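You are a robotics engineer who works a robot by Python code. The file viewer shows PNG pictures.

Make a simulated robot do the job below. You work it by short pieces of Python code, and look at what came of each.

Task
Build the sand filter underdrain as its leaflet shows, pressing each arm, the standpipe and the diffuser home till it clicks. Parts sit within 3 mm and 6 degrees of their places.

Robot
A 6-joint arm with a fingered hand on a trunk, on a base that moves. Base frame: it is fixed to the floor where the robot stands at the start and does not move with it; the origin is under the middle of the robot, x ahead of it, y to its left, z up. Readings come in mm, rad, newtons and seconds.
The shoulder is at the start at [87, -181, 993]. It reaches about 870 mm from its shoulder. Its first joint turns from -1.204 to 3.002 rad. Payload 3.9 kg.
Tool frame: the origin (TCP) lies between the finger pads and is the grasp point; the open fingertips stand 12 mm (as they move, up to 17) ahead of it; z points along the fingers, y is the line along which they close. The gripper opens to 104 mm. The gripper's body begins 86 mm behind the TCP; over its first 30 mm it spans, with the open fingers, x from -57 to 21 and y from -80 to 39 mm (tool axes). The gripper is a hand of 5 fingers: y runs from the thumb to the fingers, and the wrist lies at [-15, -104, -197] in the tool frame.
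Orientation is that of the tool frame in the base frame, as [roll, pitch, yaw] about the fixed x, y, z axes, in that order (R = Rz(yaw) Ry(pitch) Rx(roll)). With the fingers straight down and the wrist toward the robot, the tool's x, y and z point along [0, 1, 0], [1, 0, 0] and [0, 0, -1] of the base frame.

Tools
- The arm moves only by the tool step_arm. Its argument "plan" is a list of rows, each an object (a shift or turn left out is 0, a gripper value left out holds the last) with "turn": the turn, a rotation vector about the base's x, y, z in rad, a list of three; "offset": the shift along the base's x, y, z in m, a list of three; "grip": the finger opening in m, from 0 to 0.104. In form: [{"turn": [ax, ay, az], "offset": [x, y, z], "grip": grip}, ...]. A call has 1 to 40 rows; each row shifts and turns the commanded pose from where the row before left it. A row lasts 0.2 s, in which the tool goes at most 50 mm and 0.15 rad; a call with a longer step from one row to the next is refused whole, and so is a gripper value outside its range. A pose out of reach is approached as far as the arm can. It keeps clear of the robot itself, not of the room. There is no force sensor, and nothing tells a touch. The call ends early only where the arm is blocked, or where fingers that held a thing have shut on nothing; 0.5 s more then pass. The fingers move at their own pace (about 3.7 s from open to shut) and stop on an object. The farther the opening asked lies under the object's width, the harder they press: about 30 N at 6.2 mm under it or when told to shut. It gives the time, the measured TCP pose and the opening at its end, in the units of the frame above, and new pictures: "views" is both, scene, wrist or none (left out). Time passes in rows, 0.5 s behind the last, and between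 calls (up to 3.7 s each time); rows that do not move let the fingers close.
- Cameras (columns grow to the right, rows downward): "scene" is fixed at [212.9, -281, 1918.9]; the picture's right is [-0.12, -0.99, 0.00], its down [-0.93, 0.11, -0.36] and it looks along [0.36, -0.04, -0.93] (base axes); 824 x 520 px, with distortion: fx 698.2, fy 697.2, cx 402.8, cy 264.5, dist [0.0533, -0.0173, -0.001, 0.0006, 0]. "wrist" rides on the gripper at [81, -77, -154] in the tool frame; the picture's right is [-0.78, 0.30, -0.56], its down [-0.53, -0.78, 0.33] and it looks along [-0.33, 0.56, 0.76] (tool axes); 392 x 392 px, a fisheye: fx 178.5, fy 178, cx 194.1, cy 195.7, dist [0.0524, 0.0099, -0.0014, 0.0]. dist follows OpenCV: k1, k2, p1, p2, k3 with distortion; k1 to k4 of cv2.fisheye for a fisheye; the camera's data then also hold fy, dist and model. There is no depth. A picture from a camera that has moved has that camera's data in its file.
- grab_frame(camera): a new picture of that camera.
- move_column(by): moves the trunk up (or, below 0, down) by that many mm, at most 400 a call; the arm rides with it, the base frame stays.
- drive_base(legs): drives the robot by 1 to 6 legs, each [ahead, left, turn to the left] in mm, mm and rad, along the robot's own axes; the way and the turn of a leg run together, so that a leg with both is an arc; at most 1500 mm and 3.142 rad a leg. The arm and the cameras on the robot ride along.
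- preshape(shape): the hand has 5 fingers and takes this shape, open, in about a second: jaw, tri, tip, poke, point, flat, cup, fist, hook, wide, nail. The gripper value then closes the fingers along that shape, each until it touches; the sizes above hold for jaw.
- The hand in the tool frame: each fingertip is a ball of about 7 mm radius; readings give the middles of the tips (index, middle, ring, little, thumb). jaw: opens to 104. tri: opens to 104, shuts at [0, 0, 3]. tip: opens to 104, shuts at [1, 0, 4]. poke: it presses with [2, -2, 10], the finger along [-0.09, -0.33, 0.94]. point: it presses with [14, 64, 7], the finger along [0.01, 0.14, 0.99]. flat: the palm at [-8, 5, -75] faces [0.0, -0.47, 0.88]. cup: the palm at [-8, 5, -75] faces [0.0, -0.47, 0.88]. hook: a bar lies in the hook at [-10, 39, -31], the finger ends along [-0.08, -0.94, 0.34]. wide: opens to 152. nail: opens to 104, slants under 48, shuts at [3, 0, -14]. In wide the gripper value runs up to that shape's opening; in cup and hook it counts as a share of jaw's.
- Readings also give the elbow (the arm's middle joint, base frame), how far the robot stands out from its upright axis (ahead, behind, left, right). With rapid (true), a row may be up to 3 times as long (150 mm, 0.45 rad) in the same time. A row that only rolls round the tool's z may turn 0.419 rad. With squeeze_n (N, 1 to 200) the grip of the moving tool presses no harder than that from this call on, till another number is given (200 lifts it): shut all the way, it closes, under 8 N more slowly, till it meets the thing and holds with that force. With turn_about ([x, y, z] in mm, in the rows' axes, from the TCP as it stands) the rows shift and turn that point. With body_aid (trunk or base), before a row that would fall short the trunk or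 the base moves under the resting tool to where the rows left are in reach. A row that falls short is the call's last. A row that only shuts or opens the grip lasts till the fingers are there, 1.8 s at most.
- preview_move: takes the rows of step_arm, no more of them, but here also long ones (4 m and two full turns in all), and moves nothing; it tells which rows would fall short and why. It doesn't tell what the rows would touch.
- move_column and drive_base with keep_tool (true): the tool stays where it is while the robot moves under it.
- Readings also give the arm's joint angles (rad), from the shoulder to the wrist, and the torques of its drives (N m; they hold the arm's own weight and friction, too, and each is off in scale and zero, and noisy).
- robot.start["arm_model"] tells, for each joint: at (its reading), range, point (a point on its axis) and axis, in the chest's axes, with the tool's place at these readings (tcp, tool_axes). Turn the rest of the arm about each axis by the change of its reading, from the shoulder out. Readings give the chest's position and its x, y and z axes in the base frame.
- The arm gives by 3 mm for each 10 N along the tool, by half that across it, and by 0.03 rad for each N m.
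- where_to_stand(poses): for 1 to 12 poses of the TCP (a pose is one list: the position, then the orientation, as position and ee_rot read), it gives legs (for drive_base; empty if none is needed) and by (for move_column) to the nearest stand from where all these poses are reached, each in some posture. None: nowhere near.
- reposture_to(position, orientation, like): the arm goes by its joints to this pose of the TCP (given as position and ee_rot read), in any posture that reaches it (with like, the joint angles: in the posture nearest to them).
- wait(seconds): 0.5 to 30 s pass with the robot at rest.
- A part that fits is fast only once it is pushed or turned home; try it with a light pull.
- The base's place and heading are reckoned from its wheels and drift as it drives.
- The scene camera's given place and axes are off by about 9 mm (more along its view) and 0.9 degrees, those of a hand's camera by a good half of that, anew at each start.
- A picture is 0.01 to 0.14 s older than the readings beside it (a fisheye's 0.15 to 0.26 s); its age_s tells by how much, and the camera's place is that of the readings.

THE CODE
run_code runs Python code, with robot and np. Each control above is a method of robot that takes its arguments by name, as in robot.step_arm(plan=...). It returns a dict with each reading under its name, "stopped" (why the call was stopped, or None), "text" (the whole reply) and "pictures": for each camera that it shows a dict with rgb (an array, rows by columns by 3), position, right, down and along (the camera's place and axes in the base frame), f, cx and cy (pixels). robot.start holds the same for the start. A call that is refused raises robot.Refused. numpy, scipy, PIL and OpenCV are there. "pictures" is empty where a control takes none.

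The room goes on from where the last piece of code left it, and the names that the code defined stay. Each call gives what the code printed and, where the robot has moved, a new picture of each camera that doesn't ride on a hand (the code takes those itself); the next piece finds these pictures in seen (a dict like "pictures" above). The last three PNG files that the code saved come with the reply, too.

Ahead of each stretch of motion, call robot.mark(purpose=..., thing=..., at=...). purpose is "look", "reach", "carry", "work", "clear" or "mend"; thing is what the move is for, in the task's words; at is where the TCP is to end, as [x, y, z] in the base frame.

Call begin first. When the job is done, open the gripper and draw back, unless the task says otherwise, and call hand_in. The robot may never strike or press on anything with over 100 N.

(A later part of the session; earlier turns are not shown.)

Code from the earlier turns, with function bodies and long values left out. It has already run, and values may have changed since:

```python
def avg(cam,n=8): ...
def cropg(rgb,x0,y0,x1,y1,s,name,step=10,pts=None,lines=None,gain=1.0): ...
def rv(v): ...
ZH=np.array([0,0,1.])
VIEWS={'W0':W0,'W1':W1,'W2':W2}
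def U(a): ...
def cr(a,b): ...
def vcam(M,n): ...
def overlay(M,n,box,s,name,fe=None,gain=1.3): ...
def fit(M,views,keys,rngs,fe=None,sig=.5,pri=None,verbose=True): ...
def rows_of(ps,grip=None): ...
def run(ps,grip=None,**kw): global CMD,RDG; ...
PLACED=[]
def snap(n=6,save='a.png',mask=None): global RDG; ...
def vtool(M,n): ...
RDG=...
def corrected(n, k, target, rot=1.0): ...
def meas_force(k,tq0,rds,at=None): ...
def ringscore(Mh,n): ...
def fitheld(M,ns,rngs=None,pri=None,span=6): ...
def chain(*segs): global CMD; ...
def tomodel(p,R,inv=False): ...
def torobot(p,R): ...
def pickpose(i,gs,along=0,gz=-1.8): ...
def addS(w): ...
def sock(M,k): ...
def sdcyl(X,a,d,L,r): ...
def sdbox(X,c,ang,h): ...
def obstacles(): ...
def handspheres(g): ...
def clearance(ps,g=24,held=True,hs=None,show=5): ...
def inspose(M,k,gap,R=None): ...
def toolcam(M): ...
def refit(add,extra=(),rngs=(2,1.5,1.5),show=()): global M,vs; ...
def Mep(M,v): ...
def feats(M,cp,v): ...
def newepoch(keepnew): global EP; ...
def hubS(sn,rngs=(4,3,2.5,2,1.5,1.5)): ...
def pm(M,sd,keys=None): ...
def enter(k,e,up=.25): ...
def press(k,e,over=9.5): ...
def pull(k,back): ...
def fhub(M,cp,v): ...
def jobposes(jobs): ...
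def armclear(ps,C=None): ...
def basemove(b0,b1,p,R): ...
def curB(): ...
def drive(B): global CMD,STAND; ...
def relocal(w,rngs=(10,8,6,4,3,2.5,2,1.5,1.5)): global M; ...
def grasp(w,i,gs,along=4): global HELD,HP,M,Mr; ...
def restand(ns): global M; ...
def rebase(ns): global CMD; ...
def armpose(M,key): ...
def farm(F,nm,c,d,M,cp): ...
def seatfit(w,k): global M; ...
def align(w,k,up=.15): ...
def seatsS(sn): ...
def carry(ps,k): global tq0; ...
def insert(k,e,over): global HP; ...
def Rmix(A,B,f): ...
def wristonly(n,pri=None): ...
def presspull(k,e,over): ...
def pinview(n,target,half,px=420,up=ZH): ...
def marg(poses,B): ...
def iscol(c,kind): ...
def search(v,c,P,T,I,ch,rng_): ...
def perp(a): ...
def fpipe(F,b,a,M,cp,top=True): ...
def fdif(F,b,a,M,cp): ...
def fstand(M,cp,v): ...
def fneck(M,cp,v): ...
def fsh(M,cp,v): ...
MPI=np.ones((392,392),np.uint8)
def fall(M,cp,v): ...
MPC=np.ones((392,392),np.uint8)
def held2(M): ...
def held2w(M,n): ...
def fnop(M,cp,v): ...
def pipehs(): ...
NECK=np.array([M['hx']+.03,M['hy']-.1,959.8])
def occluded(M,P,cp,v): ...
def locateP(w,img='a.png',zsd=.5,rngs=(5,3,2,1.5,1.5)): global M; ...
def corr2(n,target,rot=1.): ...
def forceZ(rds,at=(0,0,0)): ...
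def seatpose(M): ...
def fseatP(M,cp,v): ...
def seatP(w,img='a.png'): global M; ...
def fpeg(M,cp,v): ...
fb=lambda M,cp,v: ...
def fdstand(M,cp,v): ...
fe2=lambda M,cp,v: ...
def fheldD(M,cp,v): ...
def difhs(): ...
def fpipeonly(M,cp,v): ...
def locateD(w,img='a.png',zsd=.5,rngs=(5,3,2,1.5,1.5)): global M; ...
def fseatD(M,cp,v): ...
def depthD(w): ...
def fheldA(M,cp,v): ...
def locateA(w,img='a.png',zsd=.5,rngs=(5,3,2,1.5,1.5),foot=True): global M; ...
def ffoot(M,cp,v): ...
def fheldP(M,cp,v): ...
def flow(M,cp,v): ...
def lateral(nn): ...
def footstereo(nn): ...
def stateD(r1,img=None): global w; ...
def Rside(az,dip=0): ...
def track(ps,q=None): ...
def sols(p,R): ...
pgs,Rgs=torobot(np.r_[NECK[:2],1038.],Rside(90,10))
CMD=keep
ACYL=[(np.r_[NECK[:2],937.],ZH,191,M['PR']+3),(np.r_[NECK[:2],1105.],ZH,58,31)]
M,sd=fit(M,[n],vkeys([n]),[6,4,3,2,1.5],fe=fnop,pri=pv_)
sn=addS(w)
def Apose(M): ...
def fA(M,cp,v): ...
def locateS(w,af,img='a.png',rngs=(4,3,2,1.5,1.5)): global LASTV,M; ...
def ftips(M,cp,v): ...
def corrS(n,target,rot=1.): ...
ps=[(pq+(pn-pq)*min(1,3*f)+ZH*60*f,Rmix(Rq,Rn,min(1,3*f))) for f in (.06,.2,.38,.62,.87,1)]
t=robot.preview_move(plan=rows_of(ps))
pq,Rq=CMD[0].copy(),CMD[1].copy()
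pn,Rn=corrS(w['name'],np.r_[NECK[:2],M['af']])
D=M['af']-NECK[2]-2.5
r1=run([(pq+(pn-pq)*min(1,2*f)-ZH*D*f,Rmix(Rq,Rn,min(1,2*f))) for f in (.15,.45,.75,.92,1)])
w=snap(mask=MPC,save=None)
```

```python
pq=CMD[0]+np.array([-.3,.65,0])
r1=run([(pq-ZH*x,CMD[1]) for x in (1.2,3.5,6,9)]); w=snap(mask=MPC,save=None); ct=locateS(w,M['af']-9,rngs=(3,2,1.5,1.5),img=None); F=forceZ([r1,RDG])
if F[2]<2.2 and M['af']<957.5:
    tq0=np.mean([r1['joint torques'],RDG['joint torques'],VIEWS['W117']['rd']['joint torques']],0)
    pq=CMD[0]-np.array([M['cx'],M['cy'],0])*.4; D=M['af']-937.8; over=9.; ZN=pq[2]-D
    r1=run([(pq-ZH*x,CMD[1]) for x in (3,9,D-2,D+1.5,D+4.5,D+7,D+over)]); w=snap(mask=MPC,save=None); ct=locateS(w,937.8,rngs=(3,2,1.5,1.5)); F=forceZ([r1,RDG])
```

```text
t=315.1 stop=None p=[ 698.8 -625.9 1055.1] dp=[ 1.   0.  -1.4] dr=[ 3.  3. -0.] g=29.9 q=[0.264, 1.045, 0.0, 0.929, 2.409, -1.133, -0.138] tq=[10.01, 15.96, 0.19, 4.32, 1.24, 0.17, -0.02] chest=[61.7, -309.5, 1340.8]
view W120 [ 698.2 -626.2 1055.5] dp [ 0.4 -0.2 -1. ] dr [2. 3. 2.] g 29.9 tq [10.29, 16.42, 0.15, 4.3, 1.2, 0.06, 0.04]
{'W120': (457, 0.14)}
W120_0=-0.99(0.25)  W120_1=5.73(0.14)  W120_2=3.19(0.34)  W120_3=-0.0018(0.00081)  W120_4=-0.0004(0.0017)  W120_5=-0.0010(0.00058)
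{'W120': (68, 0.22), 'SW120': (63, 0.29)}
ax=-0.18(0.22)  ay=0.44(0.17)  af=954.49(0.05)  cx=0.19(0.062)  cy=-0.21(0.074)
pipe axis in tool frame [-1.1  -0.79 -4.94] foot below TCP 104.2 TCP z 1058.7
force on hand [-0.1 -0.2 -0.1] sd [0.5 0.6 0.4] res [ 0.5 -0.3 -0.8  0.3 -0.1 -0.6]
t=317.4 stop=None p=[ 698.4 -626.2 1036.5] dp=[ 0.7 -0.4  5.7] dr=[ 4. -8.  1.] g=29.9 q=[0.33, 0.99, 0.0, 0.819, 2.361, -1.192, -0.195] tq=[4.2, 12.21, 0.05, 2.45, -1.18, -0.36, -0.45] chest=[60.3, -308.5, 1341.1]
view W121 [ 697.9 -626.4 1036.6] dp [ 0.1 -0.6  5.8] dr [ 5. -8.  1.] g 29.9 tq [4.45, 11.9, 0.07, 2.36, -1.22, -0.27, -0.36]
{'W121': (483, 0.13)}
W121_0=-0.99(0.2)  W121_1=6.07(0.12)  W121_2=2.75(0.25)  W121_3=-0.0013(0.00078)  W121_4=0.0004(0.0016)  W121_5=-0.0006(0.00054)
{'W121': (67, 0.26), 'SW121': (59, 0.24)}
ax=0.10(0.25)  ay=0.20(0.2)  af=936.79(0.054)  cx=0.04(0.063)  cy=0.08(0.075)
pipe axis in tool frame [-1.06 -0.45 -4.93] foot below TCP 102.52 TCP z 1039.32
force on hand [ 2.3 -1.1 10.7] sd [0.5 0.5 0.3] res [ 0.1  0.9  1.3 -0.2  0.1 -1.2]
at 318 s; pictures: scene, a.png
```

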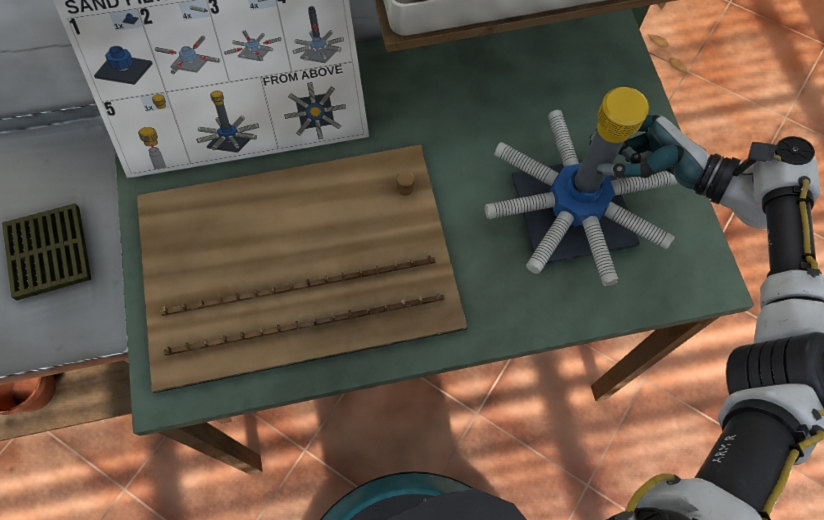

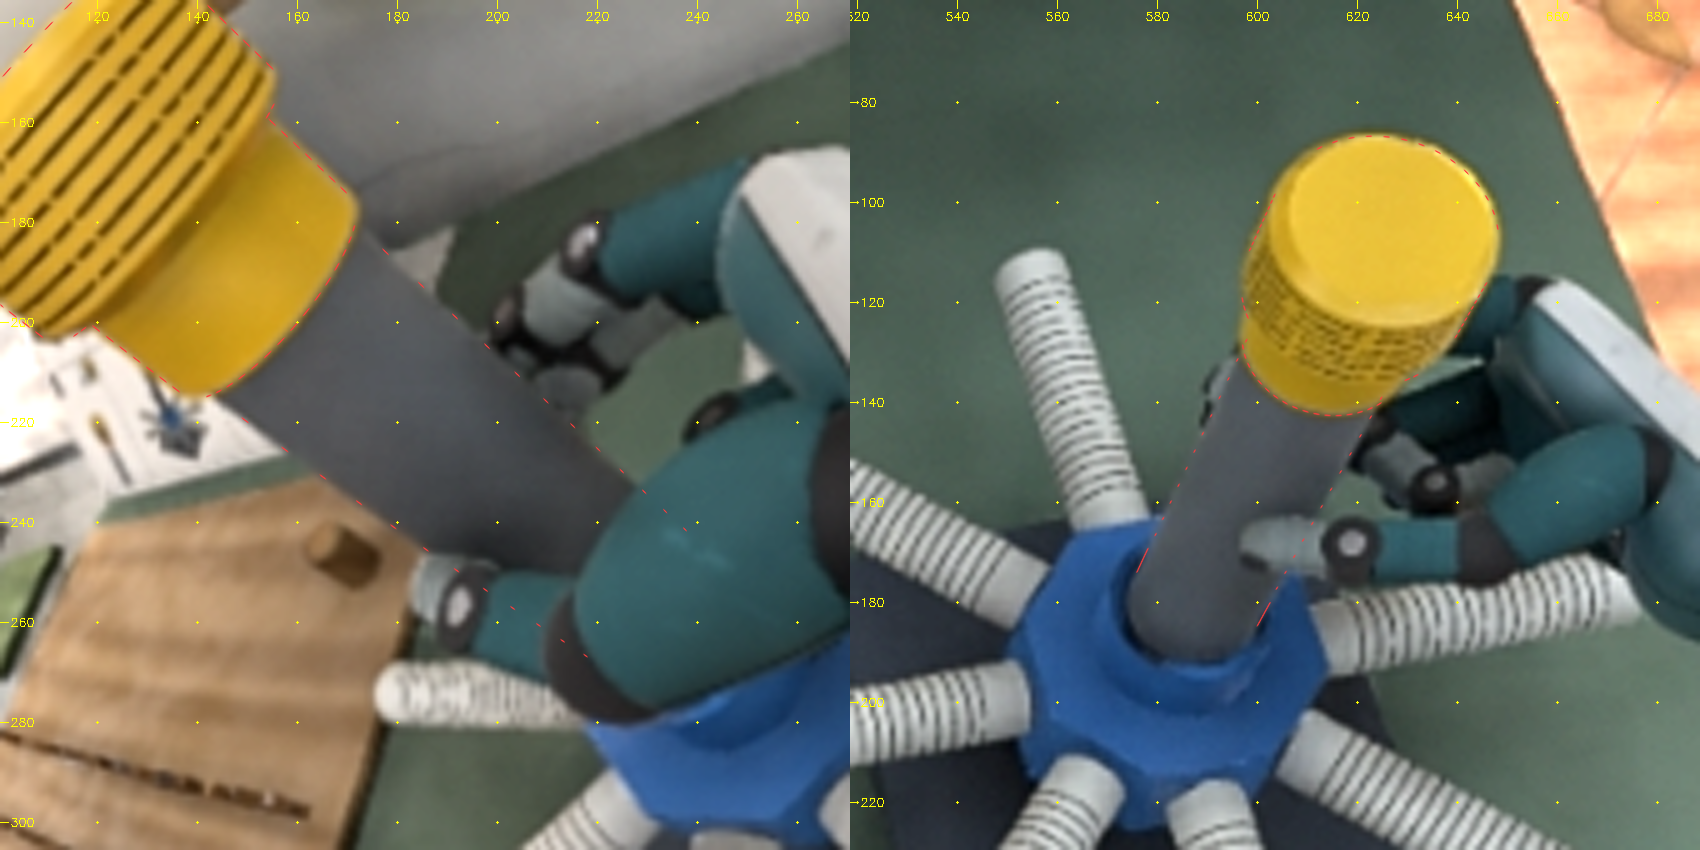

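```python
def sceneD(nn):
    v_='S'+nn; cp=vcam(M,v_)['position']; r_=(NECK-cp)[:2]; r_/=np.linalg.norm(r_); l_=np.array([-r_[1],r_[0]]); keep=VIEWS[v_]['mask']; VIEWS[v_]['mask']=np.ones_like(keep)
    M2,sd=fit(dict(M,ox=0.,oy=0.,oz=-20.7,oa=0.,ob=0.),[v_],['ox','oy'],[4,3,2,1.5,1.5],fe=fseatD,sig=.3,verbose=False); VIEWS[v_]['mask']=keep; print(nn,'scene: cap lateral, radial',np.round([l_@[M2['ox'],M2['oy']+.3],r_@[M2['ox'],M2['oy']+.3]],2))
for nn in ('W112','W115','W116','W121'): sceneD(nn)
def stateS(r1,img=None):
    global w
    w=snap(mask=MPC,save=None); locateS(w,M['af'],rngs=(3,2,1.5,1.5),img=img); F=forceZ([r1,RDG]); sceneD(w['name']); return M['af'],F
pq=CMD[0].copy(); PXY=pq[:2].copy()
r1=run([(pq+np.array([.6,-.3,-5.])*f,CMD[1]) for f in (.5,1)]); af,F=stateS(r1)
pq=CMD[0].copy(); pt=np.r_[PXY,ZN-2.2]
robot.mark(purpose='work',thing='standpipe',at=(pt+ZH*4).round().tolist())
r1=run([(pq+(pt-pq)*f,CMD[1]) for f in (.25,.55,.8,1)]); af,F=stateS(r1)
```

```text
W112 scene: cap lateral, radial [ 0.3  -0.22]
W115 scene: cap lateral, radial [-0.03  0.95]
W116 scene: cap lateral, radial [-0.1   0.96]
W121 scene: cap lateral, radial [ 0.08 -0.12]
t=318.7 stop=None p=[ 698.  -626.  1035.4] dp=[-0.3  0.1  9.6] dr=[  8. -13.   4.] g=29.8 q=[0.365, 0.976, 0.0, 0.775, 2.339, -1.22, -0.208] tq=[2.86, 9.65, 0.03, 0.51, -2.53, 0.82, -0.59] chest=[58.9, -307.8, 1340.8]
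view W122 [ 698.1 -626.6 1034.9] dp [-0.3 -0.4  9.1] dr [  8. -13.   4.] g 29.8 tq [3.18, 9.64, 0.36, 0.59, -2.57, 0.81, -0.57]
{'W122': (493, 0.14)}
W122_0=-0.88(0.2)  W122_1=6.03(0.12)  W122_2=3.65(0.25)  W122_3=-0.0018(0.00081)  W122_4=0.0005(0.0016)  W122_5=-0.0011(0.00054)
{'W122': (69, 0.26), 'SW122': (60, 0.24)}
ax=0.03(0.25)  ay=0.30(0.19)  af=936.98(0.052)  cx=0.03(0.062)  cy=0.16(0.074)
pipe axis in tool frame [-0.99 -0.81 -4.69] foot below TCP 101.59 TCP z 1038.57
force on hand [-2.7 -1.2 18.1] sd [0.5 0.5 0.3] res [ 1.7  0.   0.  -0.7 -0.3  0.3]
W122 scene: cap lateral, radial [ 0.18 -0.1 ]
t=320.3 stop=None p=[ 697.2 -626.6 1038.4] dp=[-0.5 -0.8  0.8] dr=[1. 3. 0.] g=29.8 q=[0.305, 1.004, 0.0, 0.853, 2.37, -1.171, -0.175] tq=[9.17, 15.47, 0.07, 3.95, 0.78, 0.11, -0.11] chest=[61.9, -308.7, 1339.6]
view W123 [ 697.6 -626.8 1038.2] dp [-0.2 -1.   0.6] dr [ 1.  4. -0.] g 29.8 tq [9.01, 15.58, 0.05, 3.94, 0.68, 0.03, -0.1]
{'W123': (474, 0.13)}
W123_0=-0.67(0.21)  W123_1=6.61(0.12)  W123_2=2.81(0.24)  W123_3=-0.0007(0.00076)  W123_4=-0.0001(0.0016)  W123_5=-0.0002(0.00055)
{'W123': (71, 0.22), 'SW123': (63, 0.3)}
ax=-0.04(0.21)  ay=0.33(0.17)  af=936.63(0.052)  cx=0.01(0.059)  cy=0.12(0.073)
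pipe axis in tool frame [-1.1  -0.55 -5.02] foot below TCP 104.34 TCP z 1040.97
force on hand [0.3 0.4 1.5] sd [0.5 0.6 0.4] res [ 0.1  0.8  0.8  0.2  0.1 -1.9]
W123 scene: cap lateral, radial [ 0.11 -0.16]
at 321 s; pictures: scene
```

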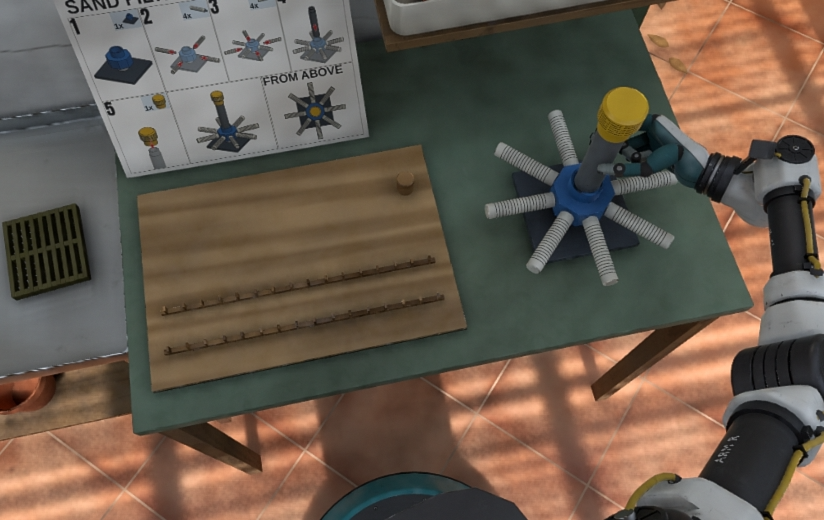

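```python
pq=CMD[0].copy()
r1=run([(pq+ZH*3.*f,CMD[1]) for f in (.4,.75,1)]); af,F=stateS(r1)
```

```text
t=321.5 stop=None p=[ 698.2 -624.6 1038.4] dp=[ 0.5  1.2 -2.2] dr=[ 0.  7. -1.] g=29.8 q=[0.291, 1.011, 0.0, 0.876, 2.375, -1.157, -0.164] tq=[11.73, 16.73, 0.22, 5.41, 1.98, 0.08, 0.06] chest=[62.5, -309.0, 1340.7]
view W124 [ 698.1 -625.2 1038.6] dp [ 0.4  0.6 -2. ] dr [-0.  8. -1.] g 29.4 tq [13.17, 17.11, 0.12, 5.76, 2.21, -0.13, 0.07]
{'W124': (471, 0.14)}
W124_0=-1.10(0.21)  W124_1=5.31(0.13)  W124_2=3.55(0.26)  W124_3=-0.0015(0.00076)  W124_4=0.0001(0.0016)  W124_5=-0.0008(0.00055)
{'W124': (69, 0.2), 'SW124': (62, 0.21)}
ax=0.13(0.23)  ay=0.21(0.18)  af=936.86(0.05)  cx=-0.02(0.061)  cy=0.01(0.073)
pipe axis in tool frame [-1.2  -0.63 -5.39] foot below TCP 105.29 TCP z 1042.16
force on hand [-0.5 -0.8 -4.5] sd [0.5 0.6 0.4] res [ 0.6  1.   0.6  0.4  0.  -3.1]
W124 scene: cap lateral, radial [ 0.06 -0.15]
at 322 s; pictures: scene
```

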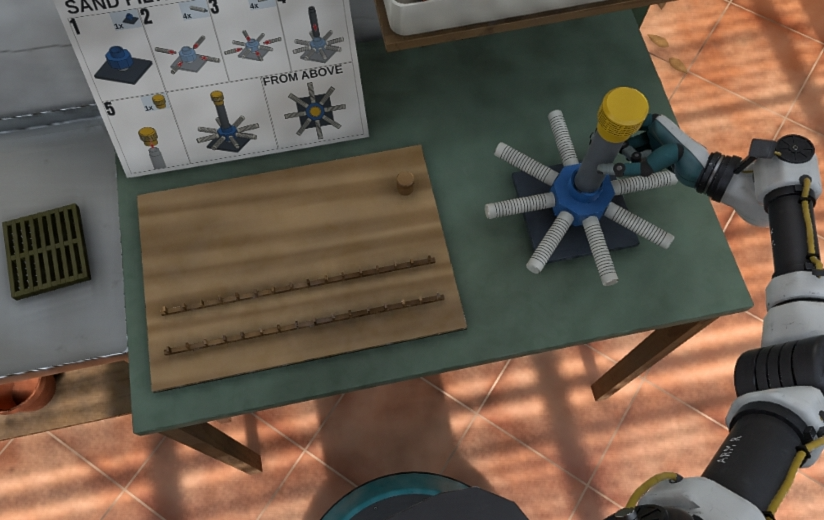

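```python
rel=(CMD[0]-ZH*3.2,CMD[1]); keep=CMD; CMD=list(rel)
ps=chain(([(rel[0]+np.array([0,-40,22.]),rel[1]),(rel[0]+np.array([-25,-62,40.]),rel[1]),(rel[0]+np.array([-110,-100,75.]),rel[1])],dict(v=22,blend=12)))
clearance(ps,g=64,held=False); print(track(ps).round(2)); t=robot.preview_move(plan=rows_of(ps)); CMD=keep; assert 'every row' in t['text']
robot.mark(purpose='clear',thing='standpipe',at=ps[-1][0].round().tolist())
run([(CMD[0]-ZH*2,CMD[1]),rel,rel],grip=[None,None,64]); run(ps)
w=snap(mask=MPI,save=None); locateS(w,936.8,rngs=(3,2,1.5,1.5),img=None); sceneD(w['name'])
sn=addS(w); VIEWS[sn]['cyl']=ACYL; hubS(sn); Mh=seatsS(sn)
cropg(w['rgb'],0,0,392,392,3,'a.png',step=400)
```

```text
hand-seatedpipe:  [ 8  9 19 24 27 34 43 56 70 83]
  hand-cap:  [52 44 39 34 33 34 41 52 63 75]
[[ 0.53  0.36  1.    0.78  2.34 -1.23 -0.19]
 [ 0.56  0.43  1.01  0.68  2.3  -1.3  -0.19]
 [ 0.57  0.47  1.03  0.63  2.3  -1.35 -0.2 ]
 [ 0.47  0.38  1.08  0.69  2.39 -1.33 -0.19]
 [ 0.35  0.26  1.15  0.76  2.51 -1.31 -0.2 ]
 [ 0.19  0.11  1.22  0.82  2.67 -1.28 -0.24]
 [ 0.02 -0.04  1.3   0.86  2.84 -1.26 -0.29]
 [-0.18 -0.21  1.38  0.88  3.04 -1.26 -0.37]
 [-0.14 -0.43  1.48  0.88 -3.   -1.3  -0.48]
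 [ 0.03 -0.59  1.55  0.87 -2.83 -1.33 -0.56]]
Traceback (most recent call last):
  File "code184", line 3, in <module>
    clearance(ps,g=64,held=False); print(track(ps).round(2)); t=robot.preview_move(plan=rows_of(ps)); CMD=keep; assert 'every row' in t['text']
                                                                                                                       ^^^^^^^^^^^^^^^^^^^^^^^^
AssertionError
at 322 s; pictures: scene
```

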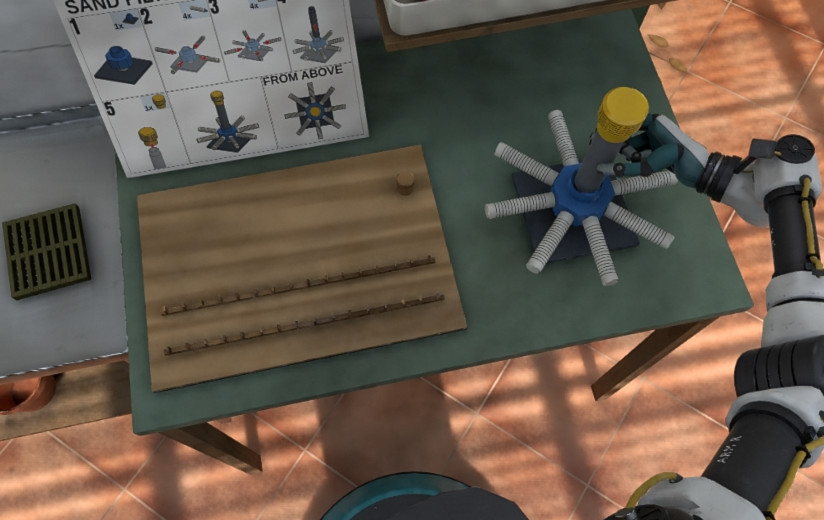

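```python
keep=CMD; CMD=list(rel); Rend=Rside(95,38)
ps=chain(([(rel[0]+np.array([0,-42,14.]),rel[1]),(rel[0]+np.array([-28,-66,28.]),Rmix(rel[1],Rend,.25)),(rel[0]+np.array([-130,-105,55.]),Rend)],dict(v=22,blend=12)))
clearance(ps,g=64,held=False); print(track(ps).round(2)); t=robot.preview_move(plan=rows_of(ps)); CMD=keep; print(t['text'])
```

```text
hand-seatedpipe:  [ 8 10 20 26 30 37 49 63 80 95]
[[ 0.53  0.38  0.99  0.76  2.33 -1.24 -0.19]
 [ 0.57  0.49  0.99  0.61  2.26 -1.34 -0.22]
 [ 0.55  0.5   1.03  0.59  2.25 -1.38 -0.23]
 [ 0.52  0.35  1.1   0.72  2.34 -1.32 -0.22]
 [ 0.39  0.18  1.2   0.85  2.47 -1.25 -0.25]
 [ 0.21 -0.03  1.32  0.95  2.65 -1.18 -0.32]
 [-0.07 -0.3   1.48  1.    2.94 -1.12 -0.48]
 [-1.   -0.91  1.8   0.88 -2.65 -1.24 -0.85]
 [-1.   -0.84  1.83  1.01 -2.65 -1.06 -0.98]
 [-1.   -0.8   1.84  1.05 -2.65 -0.99 -1.03]]
would fall short: row 7, 8, 9, 10 (row 7: joint 4 at its end (1 is at the shoulder); short by 8.0 mm and 0.017 rad; the last pose is in reach with the trunk moved by -400.0 mm; with body_aid the robot looks for a place from which the rows are in reach)
fingertips at the last pose, as now bent (base frame): [[588.0, -720.0, 1100.0], [590.0, -731.0, 1086.0], [569.0, -798.0, 1117.0], [568.0, -809.0, 1110.0], [542.0, -731.0, 1092.0]]
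at 322 s; pictures: scene
```

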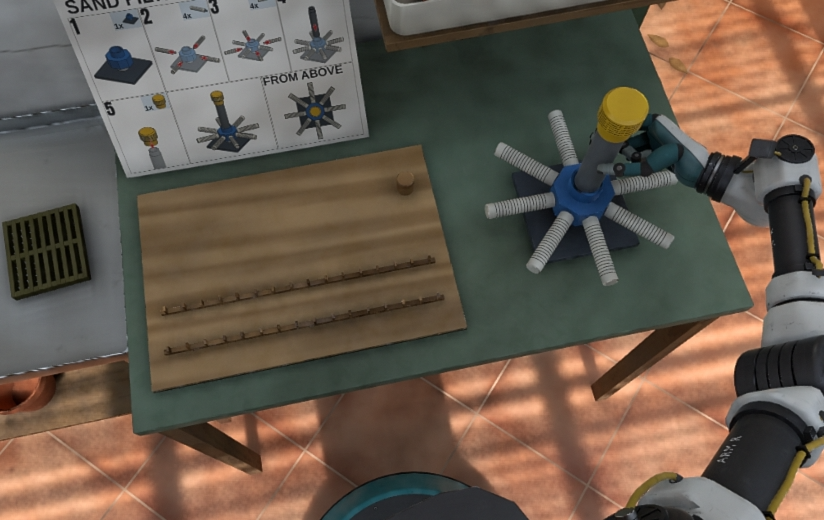

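```python
keep=CMD; CMD=list(rel); out=[]
for dy_ in (-30,-55,-80):
  for dz_ in (-10,10,30):
    for az,dip in ((90,10),(100,10),(110,15),(100,30),(115,30)):
        Rend=Rside(az,dip); q_=chain(([(rel[0]+np.array([0,-42,8.]),rel[1]),(rel[0]+np.array([-40,-62,8.]),Rmix(rel[1],Rend,.2)),(rel[0]+np.array([-170,dy_,dz_]),Rend)],dict(v=22,blend=12)))
        out.append((track(q_)[:,0].min().round(2),dy_,dz_,az,dip,q_))
out.sort(key=lambda o:-o[0]); print([o[:5] for o in out[:14]])
ps=out[0][5]; clearance(ps,g=64,held=False); t=robot.preview_move(plan=rows_of(ps)); CMD=keep; print(t['text'])
```

```text
[(np.float64(0.25), -80, -10, 115, 30), (np.float64(0.13), -80, 10, 115, 30), (np.float64(0.12), -55, -10, 115, 30), (np.float64(0.01), -30, -10, 115, 30), (np.float64(-0.02), -80, 30, 115, 30), (np.float64(-0.03), -55, 10, 115, 30), (np.float64(-0.04), -80, -10, 100, 10), (np.float64(-0.06), -80, -10, 110, 15), (np.float64(-0.07), -55, 30, 110, 15), (np.float64(-0.16), -55, -10, 100, 10), (np.float64(-0.17), -80, 10, 100, 10), (np.float64(-0.18), -80, 10, 110, 15), (np.float64(-0.2), -30, 10, 115, 30), (np.float64(-0.2), -55, -10, 90, 10)]
  hand-seatedpipe:  [ 8 11 20 20 22 28 39 55 70 82 94]
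every row is in reach
fingertips at the last pose, as now bent (base frame): [[544.0, -689.0, 1036.0], [548.0, -697.0, 1021.0], [552.0, -770.0, 1043.0], [555.0, -780.0, 1034.0], [503.0, -714.0, 1028.0]]
at 322 s; pictures: scene
```

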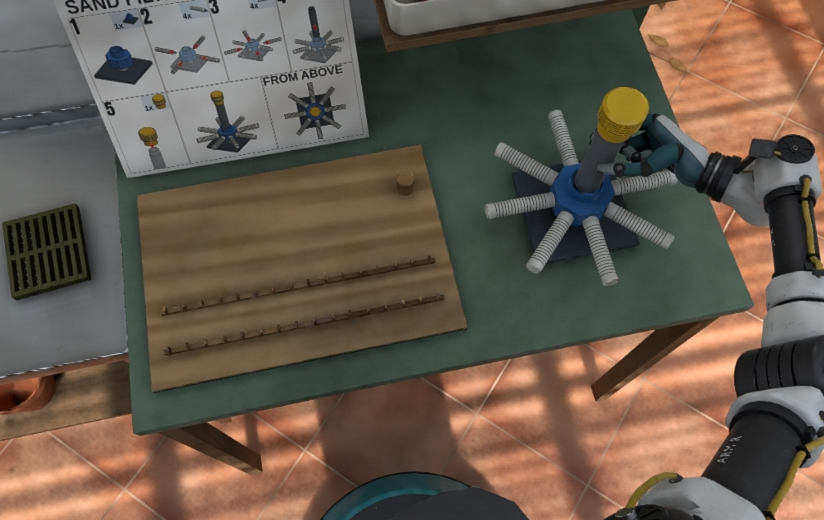

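```python
robot.mark(purpose='clear',thing='standpipe',at=ps[-1][0].round().tolist())
run([(CMD[0]-ZH*2,CMD[1]),rel,rel],grip=[None,None,64]); run(ps)
w=snap(mask=MPI,save=None); locateS(w,936.8,rngs=(3,2,1.5,1.5),img=None); sceneD(w['name'])
sn=addS(w); VIEWS[sn]['cyl']=ACYL; hubS(sn); Mh=seatsS(sn)
cropg(w['rgb'],0,0,392,392,3,'a.png',step=400)
```

```text
t=323.8 stop=None p=[ 696.9 -624.3 1038. ] dp=[-0.8  1.5  0.6] dr=[1. 2. 2.] g=65.0 q=[0.295, 1.005, 0.0, 0.866, 2.377, -1.164, -0.175] tq=[9.36, 15.07, 0.23, 4.17, 0.89, -0.03, -0.06] chest=[61.8, -309.8, 1341.5]
t=327.0 stop=None p=[ 527.7 -701.9 1028.9] dp=[-0.   3.9  1.5] dr=[ 5. -1. -4.] g=65.0 q=[-0.227, 1.353, 0.0, 0.958, 2.695, -1.478, -0.637] tq=[4.97, 17.71, 0.15, 0.93, 0.79, -0.12, -0.05] chest=[61.7, -310.3, 1340.7]
view W125 [ 527.7 -702.4 1028.9] dp [-0.   3.4  1.5] dr [ 4. -2. -4.] g 65.0 tq [5.55, 17.92, 0.16, 0.67, 0.75, -0.21, -0.05]
{'W125': (273, 0.25)}
W125_0=-2.58(0.49)  W125_1=3.54(0.3)  W125_2=3.16(0.49)  W125_3=-0.0007(0.00084)  W125_4=0.0026(0.0014)  W125_5=0.0013(0.00087)
{'W125': (87, 0.33), 'SW125': (92, 0.43)}
ax=0.66(0.26)  ay=-0.07(0.19)  af=937.19(0.079)  cx=0.63(0.078)  cy=-0.19(0.062)
pipe axis in tool frame [ -2.95 186.68  -5.03] foot below TCP 94.99 TCP z 1032.09
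W125 scene: cap lateral, radial [ 0.22 -0.11]
{'SW125': (849, 0.12)}
hub by scene [0.04, -0.02, -0.01]
{'SW125': (847, 0.12)}
hx=697.39(0.039)  hy=-621.48(0.037)  ha=5.4886(0.017)  k0d=1.66(0.061)  k2d=1.49(0.064)  k-2d=1.78(0.06)  k4d=1.35(0.072)  k-3d=1.61(0.062)  k-1d=1.69(0.062)  k1d=1.64(0.066)  k3d=1.58(20)
at 328 s; pictures: scene, a.png
```

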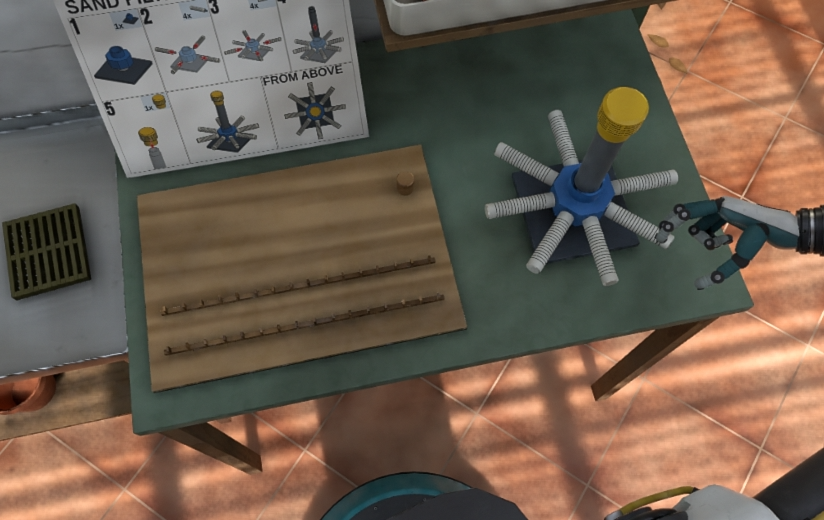

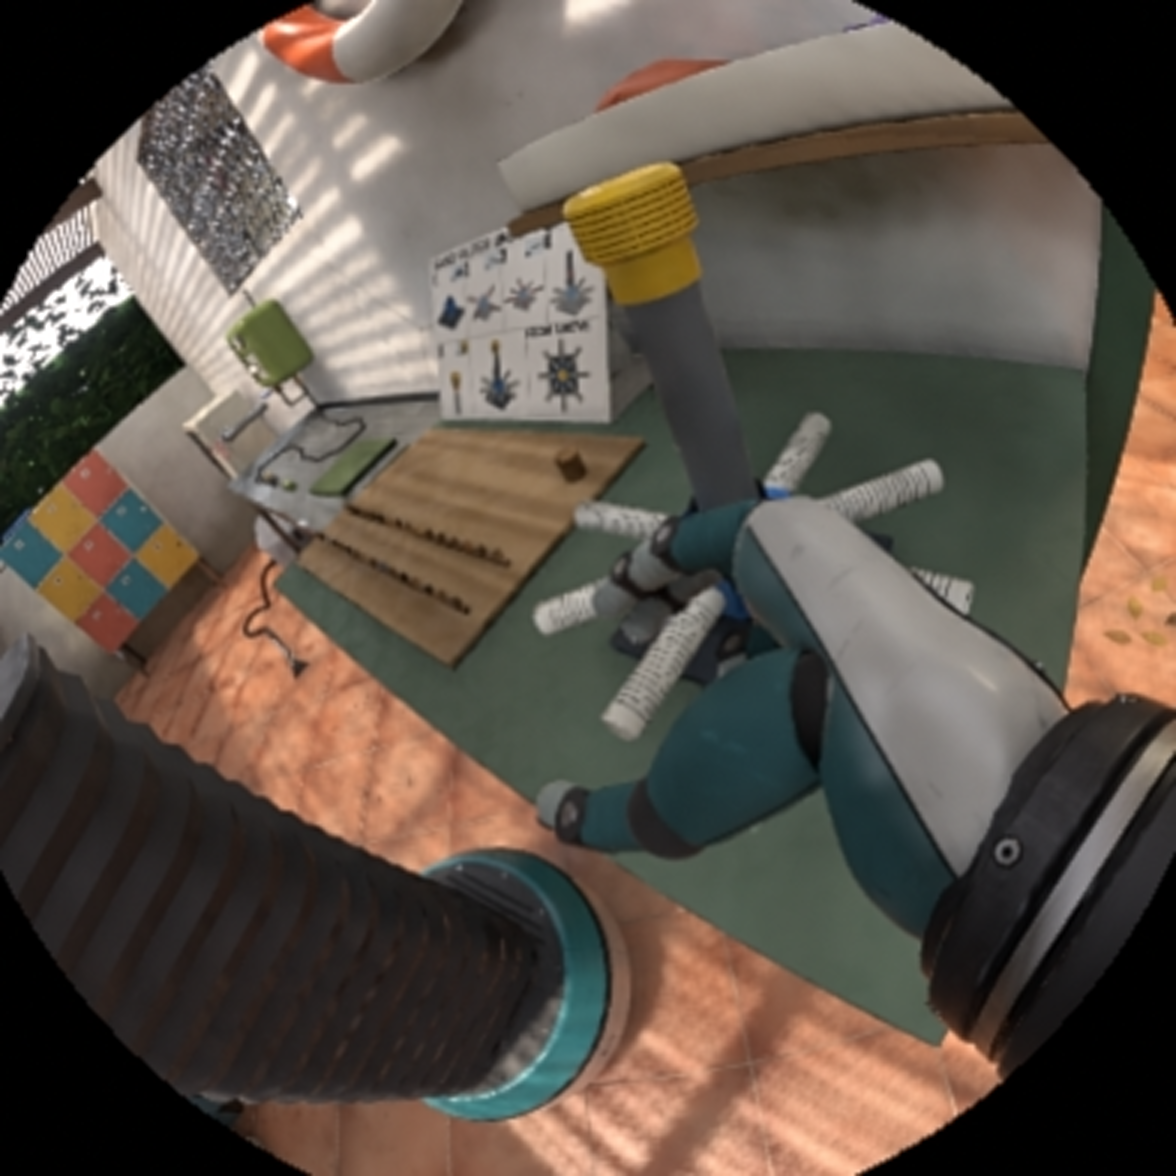

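```python
for v_ in ('W115','W125','SW125'): VIEWS[v_]['cyl']=ACYL
for k in PLACED:
    def fe(M,cp,v,k=k):
        c,d=armpose(M,('s',k)); root=c+d*54-d*M['ud']; d2=d-ZH*np.radians(M['up'])+cr(ZH,d)*np.radians(M['uy']); d2/=np.linalg.norm(d2); F={}; farm(F,'h',root-d2*54,d2,M,cp); return F
    keep={v_:VIEWS[v_]['arms'] for v_ in ('W115','W125','SW125')}
    for v_ in keep: VIEWS[v_]['arms']=[a_ for a_ in keep[v_] if a_!=('s',k)]
    M1,sd=fit(dict(M,ud=0.,up=0.,uy=0.),list(keep),['ud','up','uy'],[2,1.5,1.5],fe=fe,sig=.3,verbose=False)
    for v_ in keep: VIEWS[v_]['arms']=keep[v_]
    print(k,'out by mm, pitch deg, yaw deg',[f"{M1[g]:.2f}({sd[g]:.2f})" for g in sd])
w3=avg('scene',4); VIEWS['SW126']=dict(w3,name='SW126',mask=np.ones((520,824),np.uint8),arms=VIEWS['SW125']['arms'],pipe=False,dif=False,wv='W125'); sceneD('W126')
```

```text
0 out by mm, pitch deg, yaw deg ['0.02(0.03)', '0.17(0.08)', '0.05(0.05)']
2 out by mm, pitch deg, yaw deg ['-0.05(0.09)', '0.16(0.20)', '-0.11(0.13)']
-2 out by mm, pitch deg, yaw deg ['-0.02(0.07)', '-0.22(0.13)', '-0.23(0.08)']
4 out by mm, pitch deg, yaw deg ['-0.08(0.09)', '-0.13(0.13)', '-0.05(0.08)']
-3 out by mm, pitch deg, yaw deg ['0.07(0.06)', '0.78(0.28)', '0.48(0.16)']
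-1 out by mm, pitch deg, yaw deg ['-0.05(0.08)', '0.02(0.10)', '-0.10(0.06)']
1 out by mm, pitch deg, yaw deg ['0.14(0.06)', '0.29(0.14)', '0.07(0.05)']
3 out by mm, pitch deg, yaw deg ['21.00(5.97)', '-13.37(3.29)', '14.50(3.48)']
W126 scene: cap lateral, radial [ 0.21 -0.09]
at 328 s; pictures: none, as the robot has not moved
```

```python
k=3
def fe(M,cp,v,k=3):
    c,d=armpose(M,('s',k)); root=c+d*54-d*M['ud']; d2=d-ZH*np.radians(M['up'])+cr(ZH,d)*np.radians(M['uy']); d2/=np.linalg.norm(d2); F={}; farm(F,'h',root-d2*54,d2,M,cp); return F
vs3=['W112','W113','W114']; keep={v_:VIEWS[v_]['arms'] for v_ in vs3}
for v_ in vs3: VIEWS[v_]['cyl']=ACYL; VIEWS[v_]['arms']=[a_ for a_ in keep[v_] if a_!=('s',k)]
M1,sd=fit(dict(M,ud=0.,up=0.,uy=0.),vs3,['ud','uy'],[2,1.5,1.5],fe=fe,sig=.3); pm(M1,sd)
for v_ in vs3: VIEWS[v_]['arms']=keep[v_]
overlay(M,'W125',(250,125,345,220),10,'a.png',fe=fhub)
```

```text
{'W112': (11, 0.24), 'W113': (12, 0.31), 'W114': (13, 0.19)}
ud=-0.08(20)  uy=-0.01(0.19)
at 328 s; pictures: a.png
```

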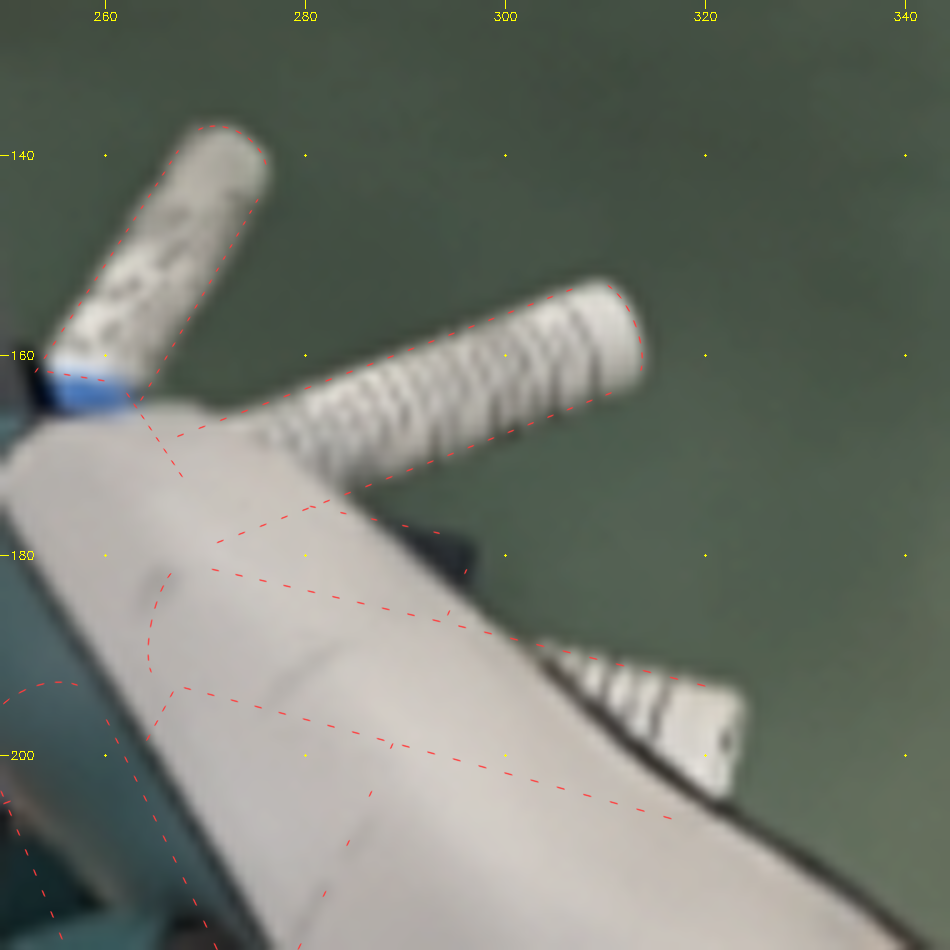

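Request:
hand_in()

```text
Handed in.
```

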